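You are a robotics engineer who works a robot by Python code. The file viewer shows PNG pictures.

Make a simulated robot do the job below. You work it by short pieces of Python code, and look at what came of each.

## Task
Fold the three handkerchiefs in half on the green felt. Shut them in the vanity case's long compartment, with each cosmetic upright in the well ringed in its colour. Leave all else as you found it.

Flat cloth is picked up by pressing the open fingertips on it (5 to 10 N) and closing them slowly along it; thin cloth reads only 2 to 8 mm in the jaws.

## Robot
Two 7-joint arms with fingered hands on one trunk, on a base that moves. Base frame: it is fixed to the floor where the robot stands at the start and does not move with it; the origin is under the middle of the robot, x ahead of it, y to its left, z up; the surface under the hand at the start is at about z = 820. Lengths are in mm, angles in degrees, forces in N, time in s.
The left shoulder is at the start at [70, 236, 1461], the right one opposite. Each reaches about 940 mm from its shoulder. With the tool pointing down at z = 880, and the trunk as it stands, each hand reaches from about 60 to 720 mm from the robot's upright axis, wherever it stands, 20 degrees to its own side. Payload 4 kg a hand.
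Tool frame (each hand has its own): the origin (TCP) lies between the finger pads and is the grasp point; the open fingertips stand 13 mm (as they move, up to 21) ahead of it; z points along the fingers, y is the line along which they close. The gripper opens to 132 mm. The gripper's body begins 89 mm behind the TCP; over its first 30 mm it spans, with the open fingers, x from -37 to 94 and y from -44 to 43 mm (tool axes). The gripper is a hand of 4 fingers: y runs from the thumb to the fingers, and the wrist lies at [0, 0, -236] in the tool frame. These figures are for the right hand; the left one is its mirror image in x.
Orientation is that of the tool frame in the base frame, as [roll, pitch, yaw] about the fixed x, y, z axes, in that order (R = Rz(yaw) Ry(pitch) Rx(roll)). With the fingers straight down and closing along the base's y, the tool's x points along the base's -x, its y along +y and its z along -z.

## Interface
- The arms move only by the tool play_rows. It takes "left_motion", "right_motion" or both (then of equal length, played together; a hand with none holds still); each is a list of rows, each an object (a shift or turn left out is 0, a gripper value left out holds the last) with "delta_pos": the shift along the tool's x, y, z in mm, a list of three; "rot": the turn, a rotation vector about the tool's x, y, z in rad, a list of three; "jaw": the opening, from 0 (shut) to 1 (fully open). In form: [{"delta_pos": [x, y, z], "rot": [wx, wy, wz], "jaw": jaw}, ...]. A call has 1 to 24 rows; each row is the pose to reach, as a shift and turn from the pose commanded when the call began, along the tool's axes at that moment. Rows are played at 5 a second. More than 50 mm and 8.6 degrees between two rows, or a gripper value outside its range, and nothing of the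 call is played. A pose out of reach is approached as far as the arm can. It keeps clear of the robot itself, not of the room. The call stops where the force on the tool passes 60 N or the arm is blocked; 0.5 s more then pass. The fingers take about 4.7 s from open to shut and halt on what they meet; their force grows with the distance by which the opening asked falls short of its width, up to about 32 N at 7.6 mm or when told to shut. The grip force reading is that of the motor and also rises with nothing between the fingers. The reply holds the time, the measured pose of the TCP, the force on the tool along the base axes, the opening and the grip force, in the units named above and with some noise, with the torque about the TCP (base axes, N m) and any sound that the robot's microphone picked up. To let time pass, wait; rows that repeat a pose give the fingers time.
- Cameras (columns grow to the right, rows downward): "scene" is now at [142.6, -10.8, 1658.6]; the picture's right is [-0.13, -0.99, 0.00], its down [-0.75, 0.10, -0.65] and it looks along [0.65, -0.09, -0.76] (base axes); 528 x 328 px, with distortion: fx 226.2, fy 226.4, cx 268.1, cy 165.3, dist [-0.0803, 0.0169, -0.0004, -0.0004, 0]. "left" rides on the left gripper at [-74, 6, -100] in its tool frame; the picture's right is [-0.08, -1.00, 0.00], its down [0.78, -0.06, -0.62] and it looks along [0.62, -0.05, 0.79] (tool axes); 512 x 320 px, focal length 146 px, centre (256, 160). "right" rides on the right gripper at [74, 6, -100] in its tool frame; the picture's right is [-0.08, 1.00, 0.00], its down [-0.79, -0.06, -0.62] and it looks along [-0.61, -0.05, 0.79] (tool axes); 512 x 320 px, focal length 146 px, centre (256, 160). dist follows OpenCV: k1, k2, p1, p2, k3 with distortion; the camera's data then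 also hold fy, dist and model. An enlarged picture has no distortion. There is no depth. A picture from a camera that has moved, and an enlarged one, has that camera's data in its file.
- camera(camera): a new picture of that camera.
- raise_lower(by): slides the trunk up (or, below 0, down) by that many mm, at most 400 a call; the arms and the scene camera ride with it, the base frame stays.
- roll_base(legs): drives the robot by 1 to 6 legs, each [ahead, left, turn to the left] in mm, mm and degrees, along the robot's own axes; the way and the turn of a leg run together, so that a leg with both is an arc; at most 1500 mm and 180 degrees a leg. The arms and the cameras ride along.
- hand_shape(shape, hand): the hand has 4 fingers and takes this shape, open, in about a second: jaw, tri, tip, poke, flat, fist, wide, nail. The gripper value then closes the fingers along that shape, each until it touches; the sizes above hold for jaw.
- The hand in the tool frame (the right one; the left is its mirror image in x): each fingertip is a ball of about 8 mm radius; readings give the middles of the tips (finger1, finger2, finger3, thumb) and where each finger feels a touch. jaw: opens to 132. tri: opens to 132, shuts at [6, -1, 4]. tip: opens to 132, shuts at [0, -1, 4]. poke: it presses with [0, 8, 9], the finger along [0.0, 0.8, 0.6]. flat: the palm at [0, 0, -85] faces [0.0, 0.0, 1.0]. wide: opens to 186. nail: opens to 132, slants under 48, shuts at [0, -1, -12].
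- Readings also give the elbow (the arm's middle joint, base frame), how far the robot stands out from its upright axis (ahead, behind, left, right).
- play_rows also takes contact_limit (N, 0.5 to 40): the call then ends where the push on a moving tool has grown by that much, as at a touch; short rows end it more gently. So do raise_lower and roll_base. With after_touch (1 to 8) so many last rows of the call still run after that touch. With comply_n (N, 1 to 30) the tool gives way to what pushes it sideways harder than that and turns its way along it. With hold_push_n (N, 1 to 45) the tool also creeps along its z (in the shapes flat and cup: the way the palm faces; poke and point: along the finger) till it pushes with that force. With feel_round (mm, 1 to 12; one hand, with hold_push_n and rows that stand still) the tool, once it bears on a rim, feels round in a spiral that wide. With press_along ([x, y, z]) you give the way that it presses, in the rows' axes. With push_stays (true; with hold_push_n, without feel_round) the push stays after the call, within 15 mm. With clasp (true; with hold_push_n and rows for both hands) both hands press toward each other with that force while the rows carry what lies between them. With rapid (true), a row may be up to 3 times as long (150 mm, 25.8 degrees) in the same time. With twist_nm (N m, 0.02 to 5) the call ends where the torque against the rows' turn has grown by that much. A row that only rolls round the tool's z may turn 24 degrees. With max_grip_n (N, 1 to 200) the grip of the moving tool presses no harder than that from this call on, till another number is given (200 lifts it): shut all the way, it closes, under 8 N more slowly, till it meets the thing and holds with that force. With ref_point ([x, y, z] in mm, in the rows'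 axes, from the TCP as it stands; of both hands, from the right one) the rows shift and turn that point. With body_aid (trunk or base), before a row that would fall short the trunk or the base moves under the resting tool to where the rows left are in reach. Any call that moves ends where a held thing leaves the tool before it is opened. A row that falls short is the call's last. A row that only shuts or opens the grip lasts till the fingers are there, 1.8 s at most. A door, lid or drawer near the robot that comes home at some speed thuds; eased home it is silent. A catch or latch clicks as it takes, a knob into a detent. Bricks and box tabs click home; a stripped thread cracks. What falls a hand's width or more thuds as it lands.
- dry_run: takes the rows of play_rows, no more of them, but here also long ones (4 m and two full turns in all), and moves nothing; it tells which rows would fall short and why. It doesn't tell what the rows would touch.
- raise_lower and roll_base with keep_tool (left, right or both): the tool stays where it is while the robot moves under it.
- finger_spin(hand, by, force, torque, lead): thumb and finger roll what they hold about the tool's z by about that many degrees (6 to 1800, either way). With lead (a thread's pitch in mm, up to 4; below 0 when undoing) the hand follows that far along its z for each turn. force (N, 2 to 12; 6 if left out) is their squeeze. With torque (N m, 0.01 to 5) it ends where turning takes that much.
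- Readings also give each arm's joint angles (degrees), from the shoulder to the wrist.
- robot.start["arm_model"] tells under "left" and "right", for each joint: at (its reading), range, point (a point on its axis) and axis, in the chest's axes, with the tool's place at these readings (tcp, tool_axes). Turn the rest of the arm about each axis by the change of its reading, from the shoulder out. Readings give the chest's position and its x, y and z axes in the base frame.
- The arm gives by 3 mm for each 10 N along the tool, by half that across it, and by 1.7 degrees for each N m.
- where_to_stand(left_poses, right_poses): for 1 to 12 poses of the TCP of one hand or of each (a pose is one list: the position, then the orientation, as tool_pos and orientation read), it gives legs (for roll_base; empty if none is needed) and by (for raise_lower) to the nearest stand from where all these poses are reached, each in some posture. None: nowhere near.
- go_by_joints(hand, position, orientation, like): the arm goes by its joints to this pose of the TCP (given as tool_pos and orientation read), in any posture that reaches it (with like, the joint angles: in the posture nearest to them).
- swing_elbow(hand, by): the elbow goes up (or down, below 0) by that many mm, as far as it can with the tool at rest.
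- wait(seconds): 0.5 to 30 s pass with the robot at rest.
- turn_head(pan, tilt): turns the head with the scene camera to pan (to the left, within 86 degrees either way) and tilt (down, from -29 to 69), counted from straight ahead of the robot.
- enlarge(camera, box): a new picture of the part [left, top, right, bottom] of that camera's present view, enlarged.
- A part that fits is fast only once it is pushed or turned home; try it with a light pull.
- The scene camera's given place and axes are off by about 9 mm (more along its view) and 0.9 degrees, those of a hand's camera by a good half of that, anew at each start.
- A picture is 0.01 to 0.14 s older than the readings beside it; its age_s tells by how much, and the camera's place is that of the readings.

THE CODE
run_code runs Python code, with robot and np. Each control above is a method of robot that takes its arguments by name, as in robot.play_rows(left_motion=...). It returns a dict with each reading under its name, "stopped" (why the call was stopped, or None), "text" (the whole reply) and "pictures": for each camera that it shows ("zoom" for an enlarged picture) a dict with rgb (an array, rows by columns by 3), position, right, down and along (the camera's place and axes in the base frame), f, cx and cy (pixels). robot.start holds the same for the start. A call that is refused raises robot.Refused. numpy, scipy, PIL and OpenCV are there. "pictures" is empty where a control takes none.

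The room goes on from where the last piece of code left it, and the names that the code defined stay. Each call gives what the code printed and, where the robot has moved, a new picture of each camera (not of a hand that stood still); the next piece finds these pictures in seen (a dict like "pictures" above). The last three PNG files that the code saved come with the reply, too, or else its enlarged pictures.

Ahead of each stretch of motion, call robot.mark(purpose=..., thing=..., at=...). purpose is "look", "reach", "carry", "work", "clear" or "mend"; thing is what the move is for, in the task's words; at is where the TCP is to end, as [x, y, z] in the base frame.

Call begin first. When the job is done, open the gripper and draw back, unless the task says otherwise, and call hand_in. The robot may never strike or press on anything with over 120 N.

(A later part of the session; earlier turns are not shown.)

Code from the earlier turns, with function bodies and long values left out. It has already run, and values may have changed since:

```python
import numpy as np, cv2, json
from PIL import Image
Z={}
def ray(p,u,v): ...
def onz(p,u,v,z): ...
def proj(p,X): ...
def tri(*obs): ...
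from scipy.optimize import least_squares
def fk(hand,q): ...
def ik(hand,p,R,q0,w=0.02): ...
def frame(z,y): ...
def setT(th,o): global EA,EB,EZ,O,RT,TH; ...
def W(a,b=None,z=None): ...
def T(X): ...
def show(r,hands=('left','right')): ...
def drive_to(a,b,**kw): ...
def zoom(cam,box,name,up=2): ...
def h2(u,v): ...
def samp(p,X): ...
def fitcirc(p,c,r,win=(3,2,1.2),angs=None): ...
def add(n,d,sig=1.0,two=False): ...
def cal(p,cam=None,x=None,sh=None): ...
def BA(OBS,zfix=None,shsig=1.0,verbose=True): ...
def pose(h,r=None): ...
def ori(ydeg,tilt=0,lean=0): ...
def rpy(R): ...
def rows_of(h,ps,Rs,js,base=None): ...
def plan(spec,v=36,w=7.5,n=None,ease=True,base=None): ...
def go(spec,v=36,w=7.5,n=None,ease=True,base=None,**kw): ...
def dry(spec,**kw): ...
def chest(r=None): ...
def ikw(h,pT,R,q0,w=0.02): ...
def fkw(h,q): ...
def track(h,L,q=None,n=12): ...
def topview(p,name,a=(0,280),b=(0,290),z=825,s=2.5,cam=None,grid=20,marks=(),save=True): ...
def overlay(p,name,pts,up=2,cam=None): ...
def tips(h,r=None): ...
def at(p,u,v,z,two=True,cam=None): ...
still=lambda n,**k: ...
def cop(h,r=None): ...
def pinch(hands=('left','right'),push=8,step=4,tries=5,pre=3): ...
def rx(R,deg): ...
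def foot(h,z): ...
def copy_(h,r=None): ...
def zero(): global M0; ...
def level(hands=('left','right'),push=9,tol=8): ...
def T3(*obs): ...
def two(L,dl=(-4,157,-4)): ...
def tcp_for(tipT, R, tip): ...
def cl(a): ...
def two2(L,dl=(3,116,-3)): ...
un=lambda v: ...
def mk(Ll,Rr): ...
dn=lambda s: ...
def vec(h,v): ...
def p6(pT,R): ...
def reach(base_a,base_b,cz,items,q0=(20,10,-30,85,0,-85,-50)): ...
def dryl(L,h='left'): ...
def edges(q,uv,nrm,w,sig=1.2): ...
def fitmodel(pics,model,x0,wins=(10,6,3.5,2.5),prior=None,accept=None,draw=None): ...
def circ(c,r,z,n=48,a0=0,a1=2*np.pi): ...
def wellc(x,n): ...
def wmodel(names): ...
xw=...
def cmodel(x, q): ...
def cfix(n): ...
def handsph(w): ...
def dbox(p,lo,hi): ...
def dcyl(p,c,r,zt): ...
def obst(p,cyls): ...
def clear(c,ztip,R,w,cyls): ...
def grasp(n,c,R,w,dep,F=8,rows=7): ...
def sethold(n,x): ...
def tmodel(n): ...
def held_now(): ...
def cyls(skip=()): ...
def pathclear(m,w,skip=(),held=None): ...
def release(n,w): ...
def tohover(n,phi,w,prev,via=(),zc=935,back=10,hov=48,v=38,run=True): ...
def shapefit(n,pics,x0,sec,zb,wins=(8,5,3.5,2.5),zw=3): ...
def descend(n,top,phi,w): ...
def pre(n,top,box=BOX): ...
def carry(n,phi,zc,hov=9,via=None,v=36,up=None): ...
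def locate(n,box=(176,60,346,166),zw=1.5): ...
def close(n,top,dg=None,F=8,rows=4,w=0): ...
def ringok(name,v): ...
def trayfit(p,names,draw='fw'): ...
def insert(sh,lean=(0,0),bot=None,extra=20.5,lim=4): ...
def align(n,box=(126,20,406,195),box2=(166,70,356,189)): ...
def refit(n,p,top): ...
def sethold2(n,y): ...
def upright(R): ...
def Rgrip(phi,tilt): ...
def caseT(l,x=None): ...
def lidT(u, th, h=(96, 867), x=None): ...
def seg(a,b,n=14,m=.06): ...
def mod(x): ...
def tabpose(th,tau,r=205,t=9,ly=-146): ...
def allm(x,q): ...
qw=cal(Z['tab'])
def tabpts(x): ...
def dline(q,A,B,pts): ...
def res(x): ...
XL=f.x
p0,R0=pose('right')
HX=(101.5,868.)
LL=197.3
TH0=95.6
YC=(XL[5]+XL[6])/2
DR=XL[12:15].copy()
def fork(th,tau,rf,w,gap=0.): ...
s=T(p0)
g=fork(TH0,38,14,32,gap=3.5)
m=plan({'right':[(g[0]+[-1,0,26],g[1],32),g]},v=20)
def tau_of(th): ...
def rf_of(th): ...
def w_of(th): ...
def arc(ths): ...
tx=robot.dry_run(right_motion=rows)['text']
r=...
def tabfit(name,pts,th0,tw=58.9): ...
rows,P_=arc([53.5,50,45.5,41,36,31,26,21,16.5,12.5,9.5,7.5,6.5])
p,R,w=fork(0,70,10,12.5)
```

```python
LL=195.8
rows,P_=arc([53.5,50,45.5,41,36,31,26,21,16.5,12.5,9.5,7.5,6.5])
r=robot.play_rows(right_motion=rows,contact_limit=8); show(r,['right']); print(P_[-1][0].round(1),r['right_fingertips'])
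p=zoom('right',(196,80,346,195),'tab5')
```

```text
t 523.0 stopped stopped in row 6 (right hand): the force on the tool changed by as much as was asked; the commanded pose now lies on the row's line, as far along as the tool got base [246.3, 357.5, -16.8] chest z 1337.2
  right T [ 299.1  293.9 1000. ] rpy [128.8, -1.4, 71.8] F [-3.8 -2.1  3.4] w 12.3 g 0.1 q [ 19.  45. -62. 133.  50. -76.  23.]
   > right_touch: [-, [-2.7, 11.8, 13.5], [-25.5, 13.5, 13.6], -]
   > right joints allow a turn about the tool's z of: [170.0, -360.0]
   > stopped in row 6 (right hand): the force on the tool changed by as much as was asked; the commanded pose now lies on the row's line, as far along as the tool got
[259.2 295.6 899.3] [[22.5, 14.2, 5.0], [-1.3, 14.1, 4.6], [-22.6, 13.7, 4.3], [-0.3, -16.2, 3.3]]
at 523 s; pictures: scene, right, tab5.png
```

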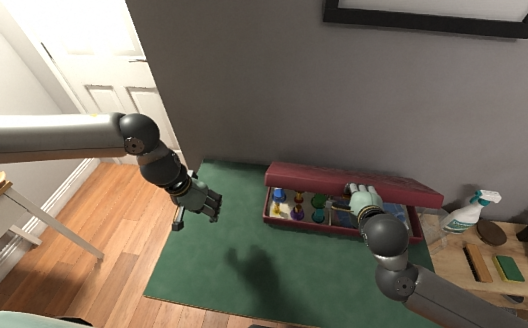

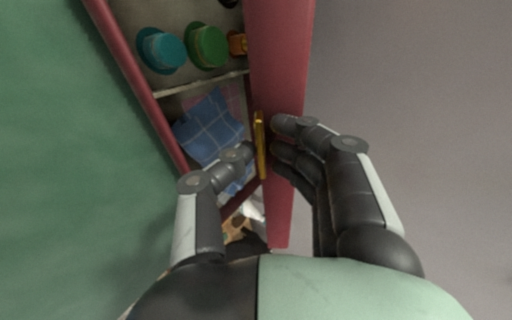

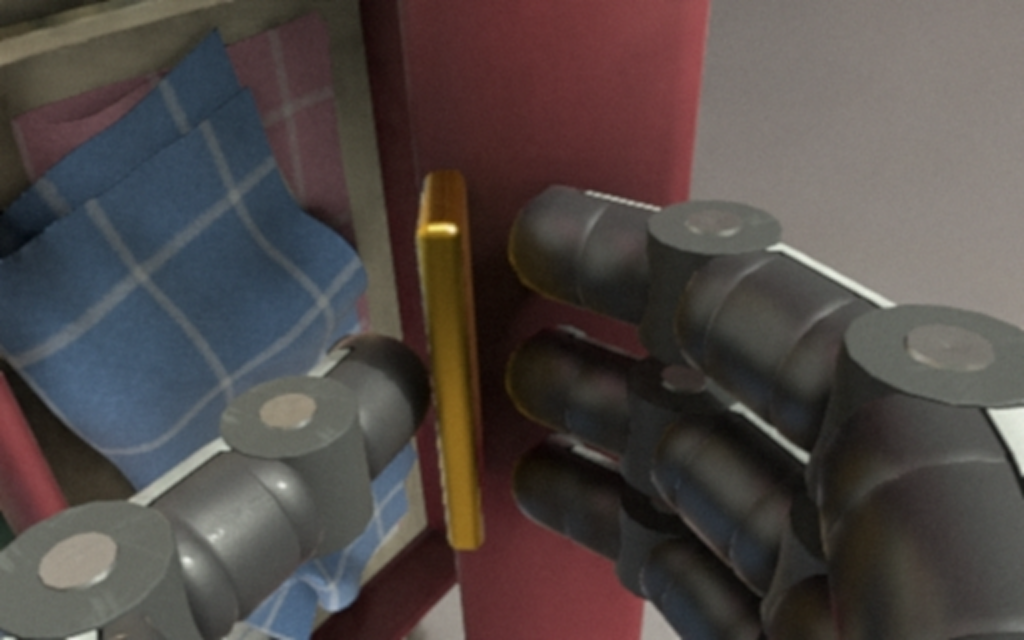

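```python
x=tabfit('tab5',[(427,173),(463,171),(419,231),(457,228),(452,548),(484,547)],35)
p0,R0=pose('right')
def tolid(X,th):
    d=np.array(X)-DR; c,s=np.cos(np.radians(xw[3])),np.sin(np.radians(xw[3])); l=np.array([c*(d[0]-xw[0])+s*(d[1]-xw[1])-HX[0],-s*(d[0]-xw[0])+c*(d[1]-xw[1]),d[2]-HX[1]])
    c,s=np.cos(np.radians(th)),np.sin(np.radians(th)); return np.array([-l[0]*c+l[2]*s-LL,l[1]-YC,l[0]*s+l[2]*c])
for t_ in r['right_fingertips']: print(tolid(T(p0+R0@np.array(t_)),x[0]).round(1))
print([ (p.round(1).tolist()) for p,R,w in P_[3:7]])
xr=trayfit(zoom('right',(110,0,270,100),'rtray'),['teal','green'])
xs=trayfit(zoom('scene',(258,160,350,232),'wells2'),['teal','yellow','purple'])
```

```text
angle, radial, along [34.5  0.1 -0.8] [ 2.9  0.5 -0.8  0.4  0.4 -0.9 -2.1 -0.4  1.8  0.2 -1.7  0.5]
[14.6 21.8 24.1]
[14.6 -2.  23.6]
[ 14.6 -23.3  22.9]
[18.2 -0.6 -6.4]
[[312.1, 294.2, 1013.7], [300.3, 294.5, 999.3], [289.8, 294.8, 984.0], [280.7, 295.0, 967.8]]
tray offset [-1.4  5.  -0.7  0.2] 0.24 6 of 6
tray offset [0.1 0.2 0.  0.1] 0.11 62 of 63
at 523 s; pictures: rtray.png, wells2.png, fw.png
```

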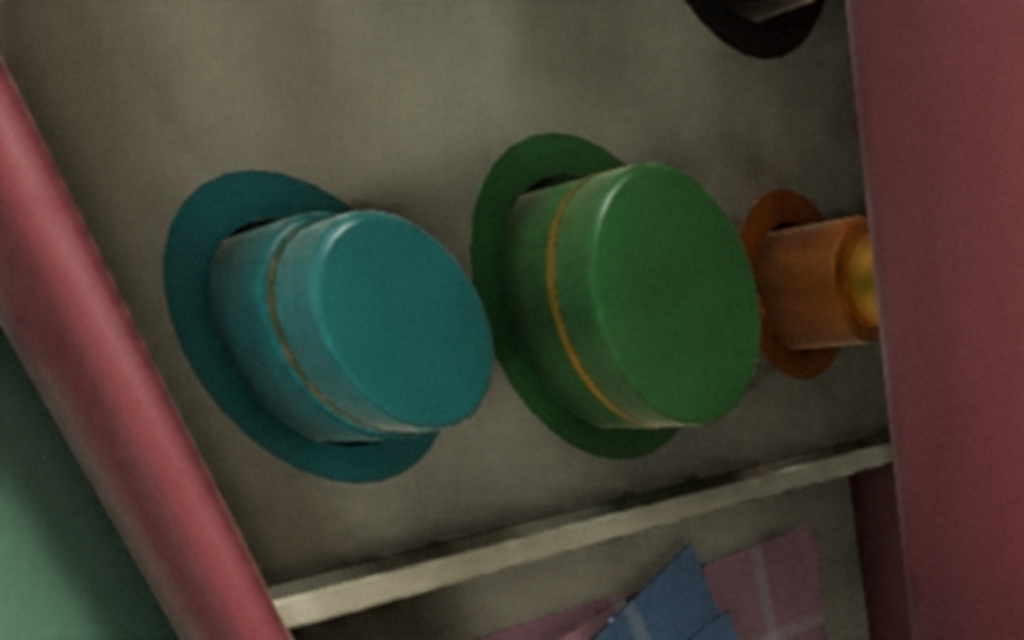

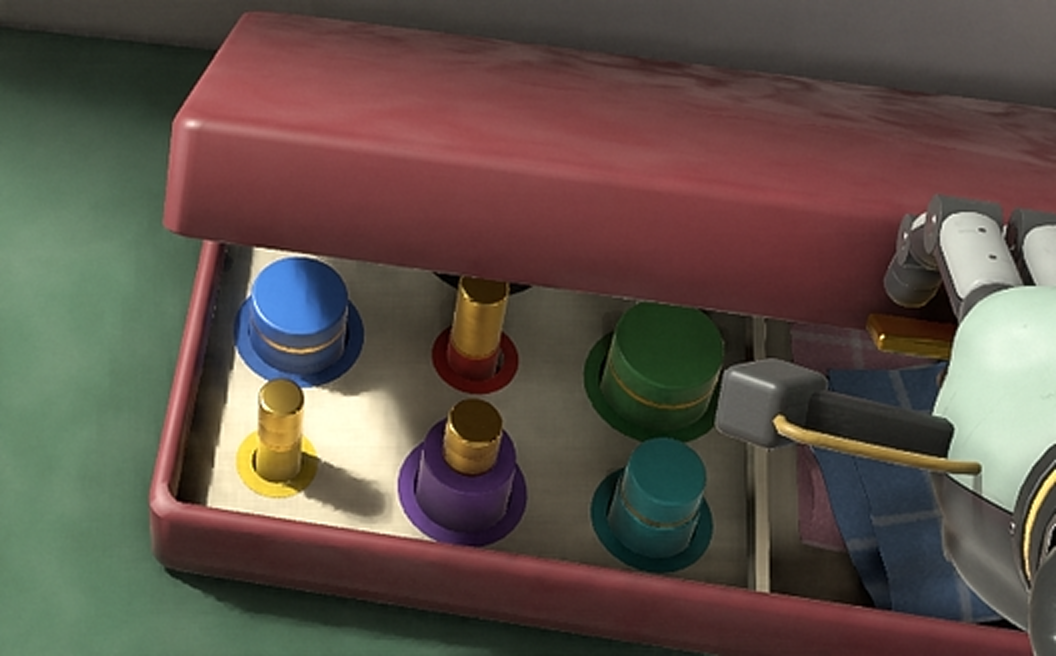

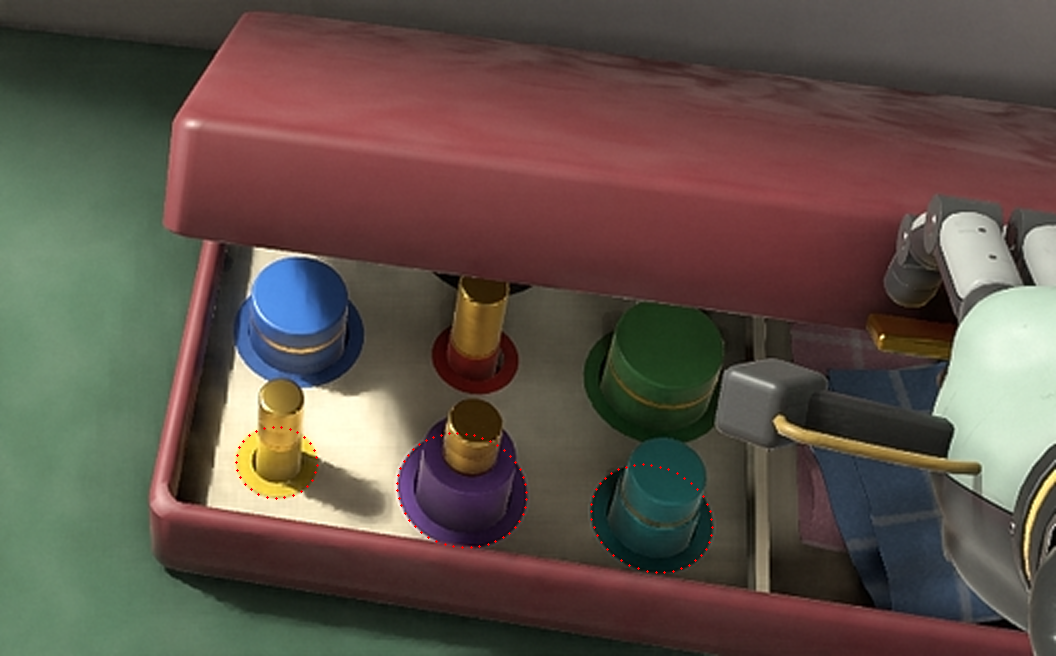

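```python
def tau_of(th): return float(np.interp(th,[7,35.5],[73,51.2]))
def rf_of(th): return 16.6
rows,P_=arc([34.5,31,26.5,22,17.5,13.5,10,7.5,6])
for w_ in rows: w_.pop('jaw',None)
tx=robot.dry_run(right_motion=rows)['text']; print(tx.split('\n')[0])
if 'every row is in reach' in tx:
    r=robot.play_rows(right_motion=rows,contact_limit=8); show(r,['right']); print(P_[-1][0].round(1),r['right_fingertips'])
    p=zoom('right',(196,80,346,195),'tab6'); zoom('scene',(250,140,450,265),'case3')
```

```text
every row is in reach
t 527.9 stopped None base [246.3, 357.5, -16.8] chest z 1337.5
  right T [254.6 296.3 897.6] rpy [107.6, -1.3, 72.6] F [ 1.1 -2.3  0.3] w 12.8 g 0.0 q [  4.  40. -75. 114.  70. -27.  20.]
   > right_touch: [-, -, -, [-0.1, -7.5, 2.2]]
   > right joints allow a turn about the tool's z of: [160.0, -190.0]
[253.6 295.7 897.7] [[22.2, 14.7, 5.4], [0.3, 14.7, 4.3], [-23.4, 15.0, 6.8], [-0.3, -16.2, 3.3]]
at 528 s; pictures: scene, right, tab6.png, case3.png
```

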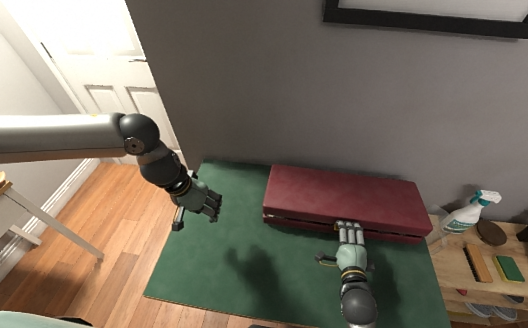

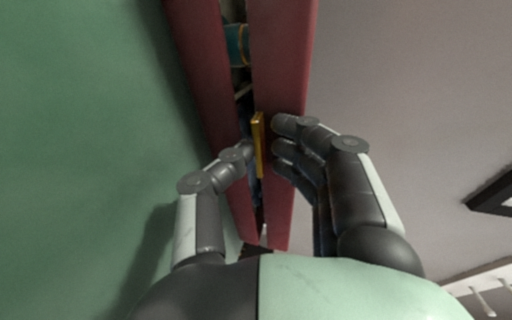

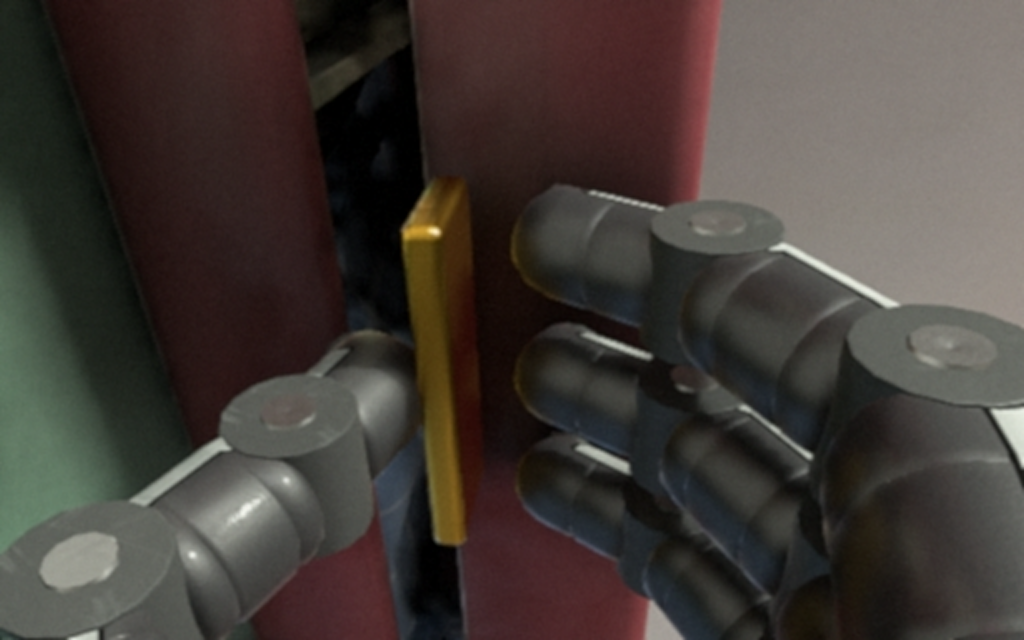

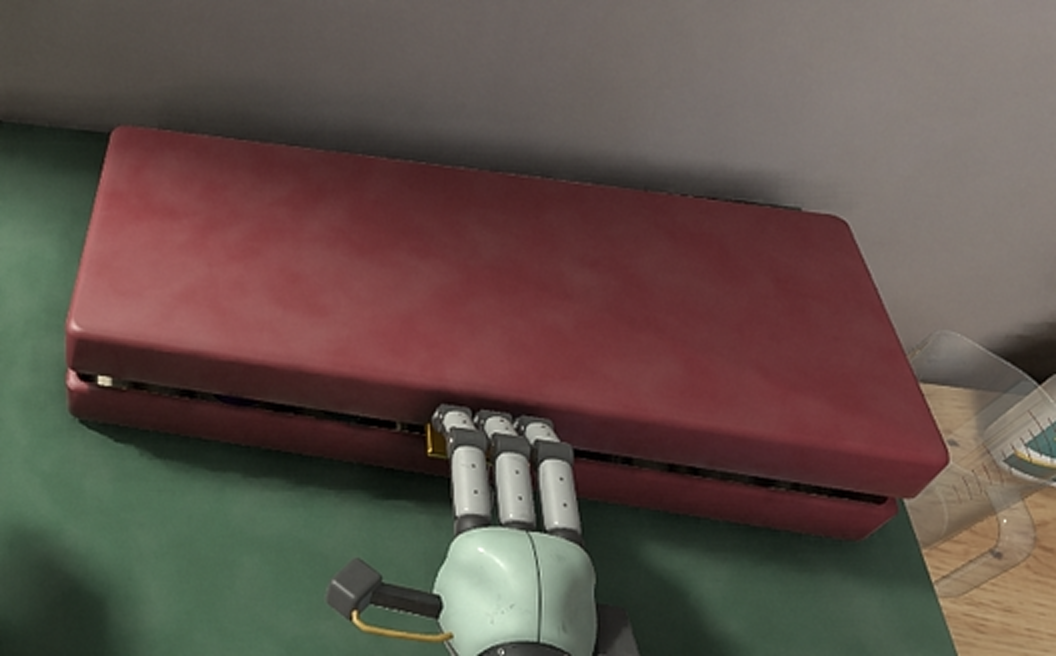

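```python
rows,P_=arc([4.8,3.5,2.5,1.7,1.0,0.4,-0.1,-0.6,-1.0])
for w_ in rows: w_.pop('jaw',None)
r=robot.play_rows(right_motion=rows,contact_limit=5); show(r,['right']); print(P_[-1][0].round(1),r['right_fingertips']); print([l for l in r['text'].split('\n') if 'sound' in l or 'click' in l or 'thud' in l])
p=zoom('right',(176,40,346,260),'tab7'); zoom('scene',(250,140,450,265),'case4')
```

```text
t 530.1 stopped None base [246.3, 357.6, -16.8] chest z 1337.5
  right T [250.2 296.1 871.8] rpy [106.8, -1.4, 72.6] F [ 0.6 -1.7  1.7] w 13.2 g 0.1 q [  3.  39. -75. 109.  69. -23.  24.]
   > right joints allow a turn about the tool's z of: [180.0, -200.0]
[250.2 295.8 871.9] [[22.2, 14.7, 5.4], [0.3, 14.7, 4.3], [-23.4, 15.0, 6.8], [0.2, -16.1, 3.5]]
[]
at 530 s; pictures: scene, right, tab7.png, case4.png
```

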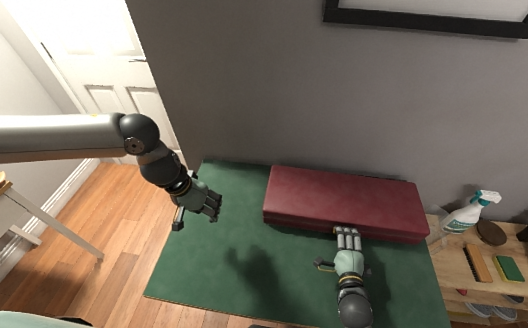

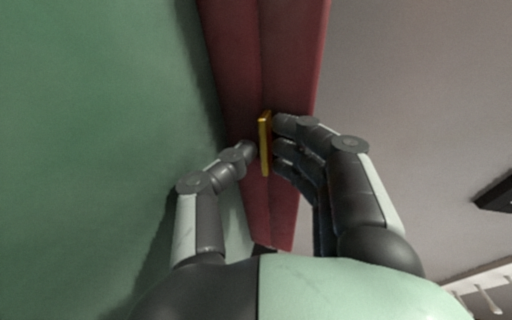

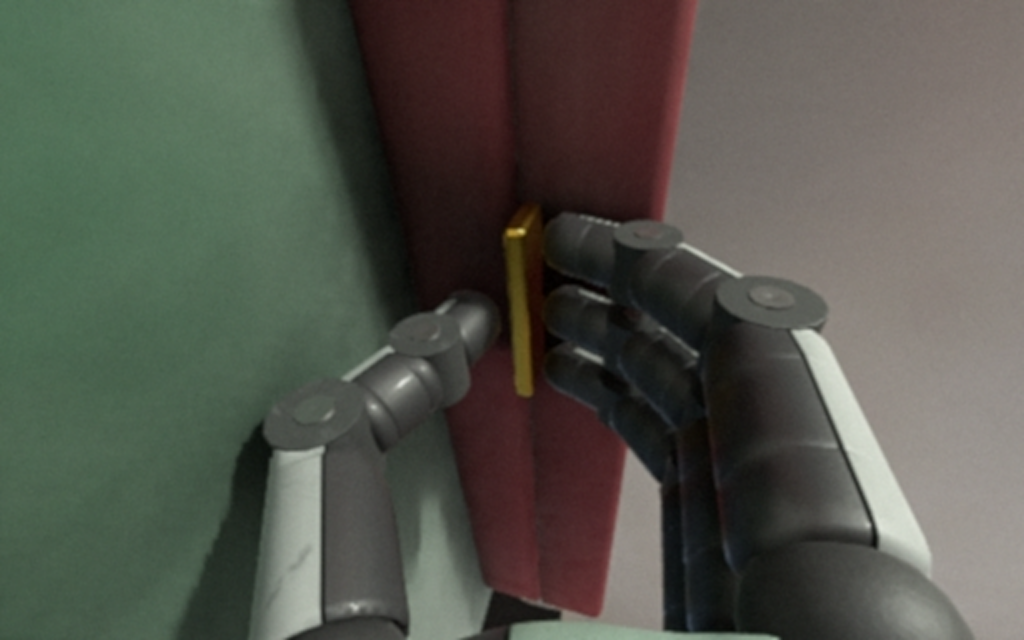

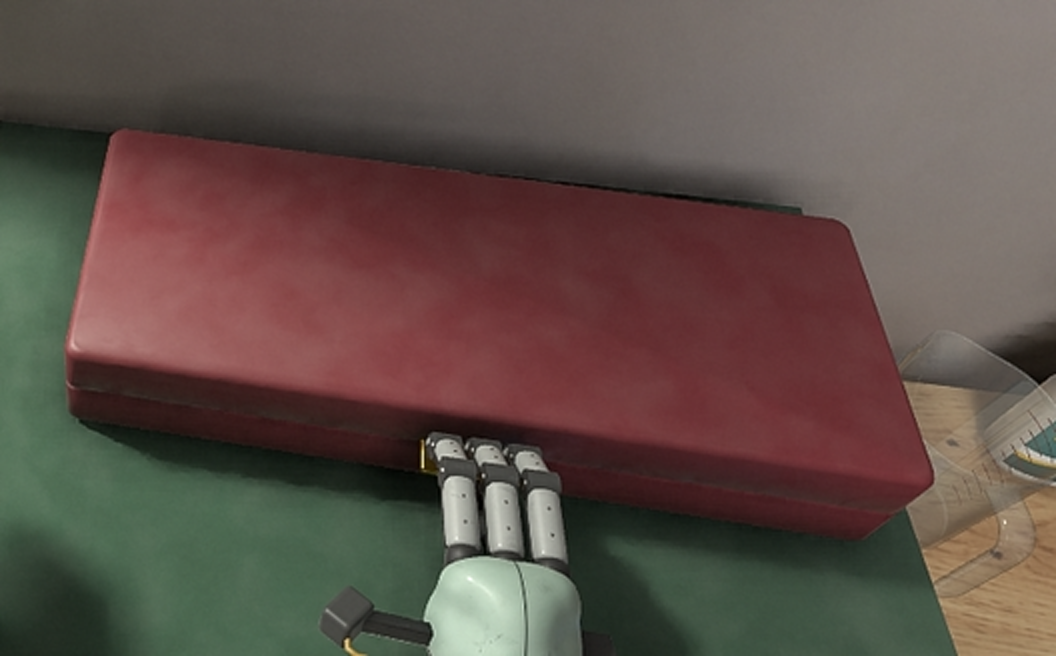

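```python
p0,R0=pose('right'); s=T(p0)
L=[(s+[-26,0,1.5],R0,13),(s+[-52,-4,26],ori(-1.4,70),30),(np.array([165.,255,975]),ori(-1.4,62),75)]
m=plan({'right':L},v=22); tx=robot.dry_run(**m)['text']; print(len(m['right_motion']),tx.split('\n')[0])
if 'every row is in reach' in tx:
    robot.mark(purpose='clear',thing="vanity case's lid",at=W(L[-1][0]).tolist())
    r=robot.play_rows(**m); show(r)
    zoom('scene',(250,140,450,265),'case5'); zoom('right',(156,20,356,260),'seam'); zoom('scene',(400,170,528,328),'side')
```

```text
11 every row is in reach
t 532.8 stopped None base [246.3, 357.5, -16.8] chest z 1337.1
  left T [214.5 700.1 965. ] rpy [172.4, -9.5, -16.8] F [0.1 0.3 0.2] w 32.1 g 0.2 q [  95.   59. -110.  127.  -65.  -13.   64.]
  right T [164.3 254.2 975.2] rpy [117.9, -1.2, 72.1] F [ 0.8 -1.4  1.8] w 68.2 g 0.0 q [-12.  50. -68. 144.  78. -33.  -1.]
   > right joints allow a turn about the tool's z of: [170.0, -170.0]
at 533 s; pictures: scene, right, case5.png, seam.png, side.png
```

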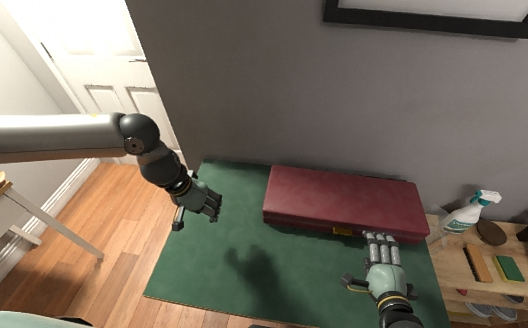

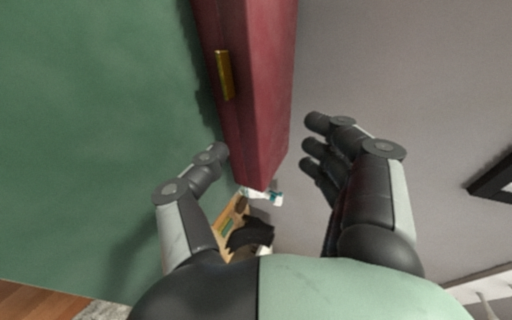

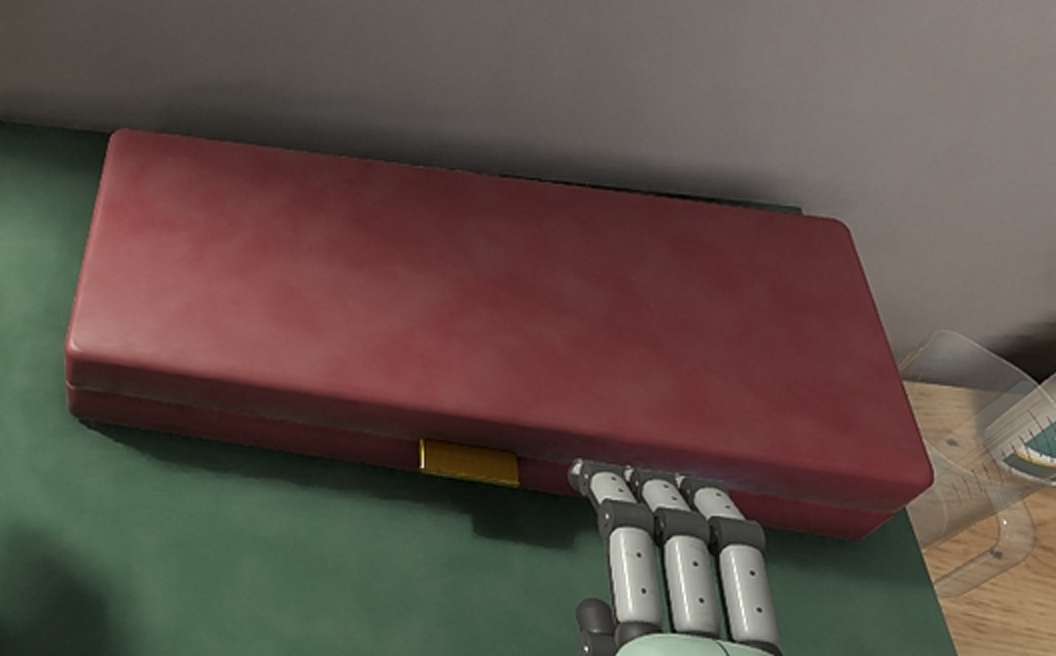

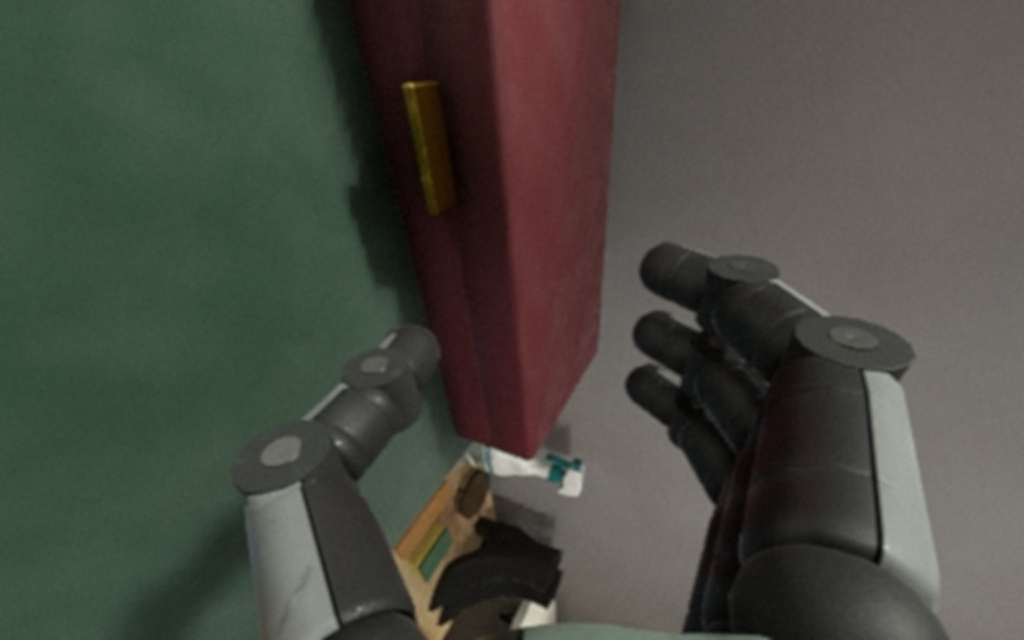

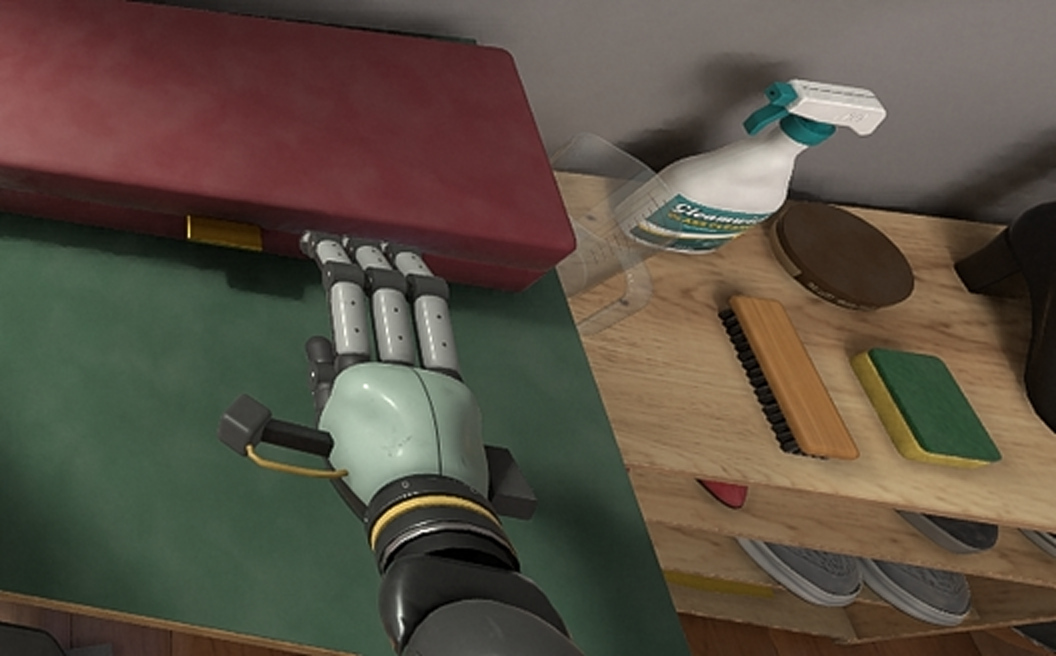

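```python
a=robot.start['pictures']['scene']['rgb']; b=robot.camera(camera='scene')['pictures']['scene']['rgb']
Image.fromarray(cv2.resize(np.vstack([a,b]),None,fx=2,fy=2,interpolation=cv2.INTER_CUBIC)).save('cmp.png')
```

```text
at 533 s; pictures: cmp.png
```

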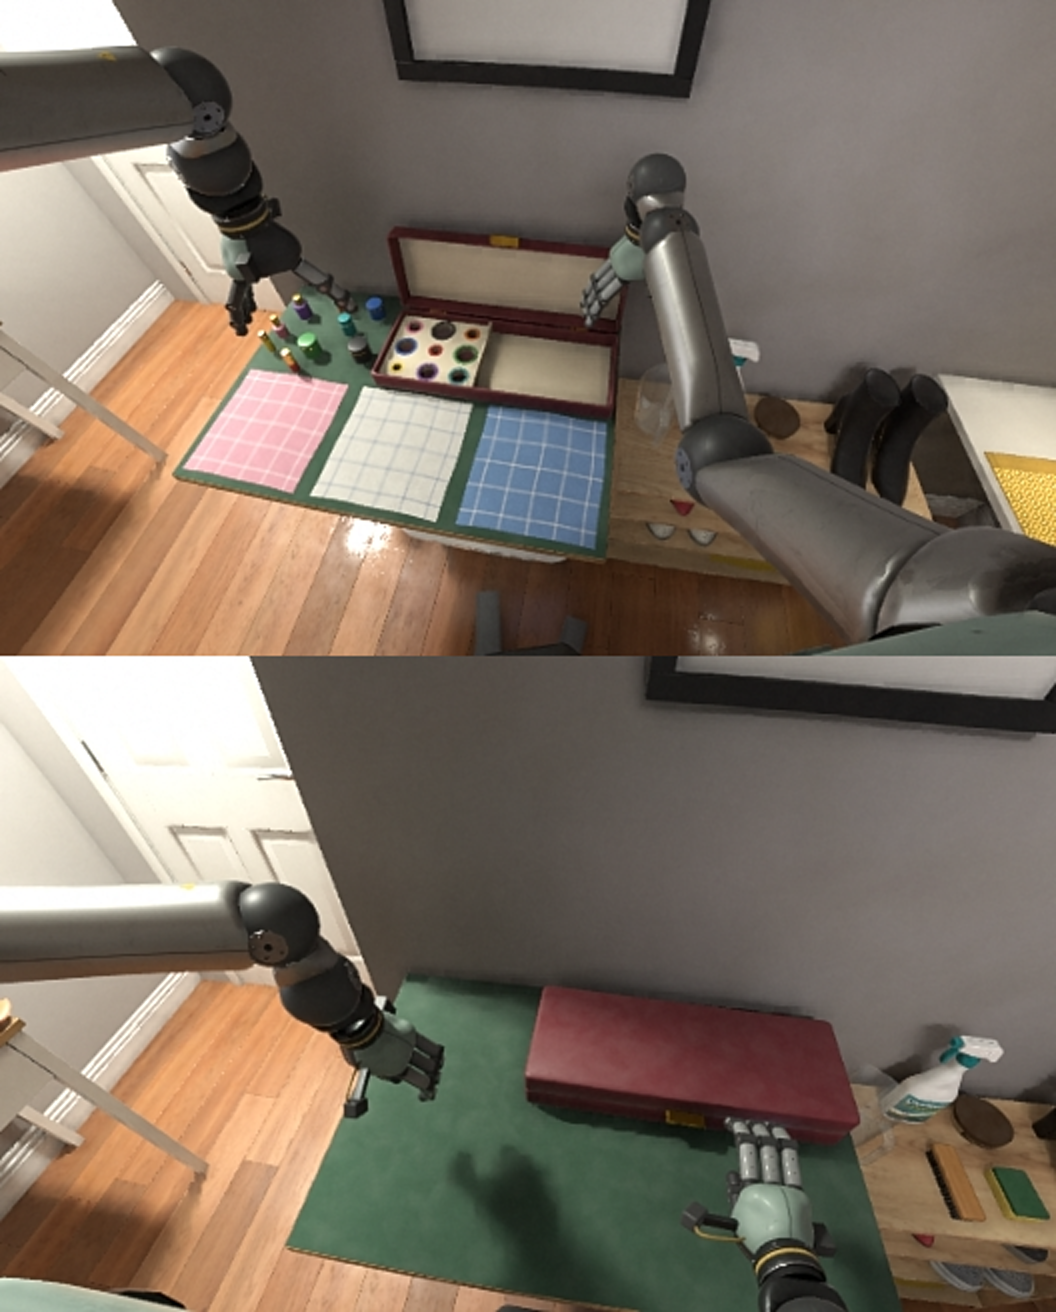

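Request:
hand_in()

```text
Handed in.
```

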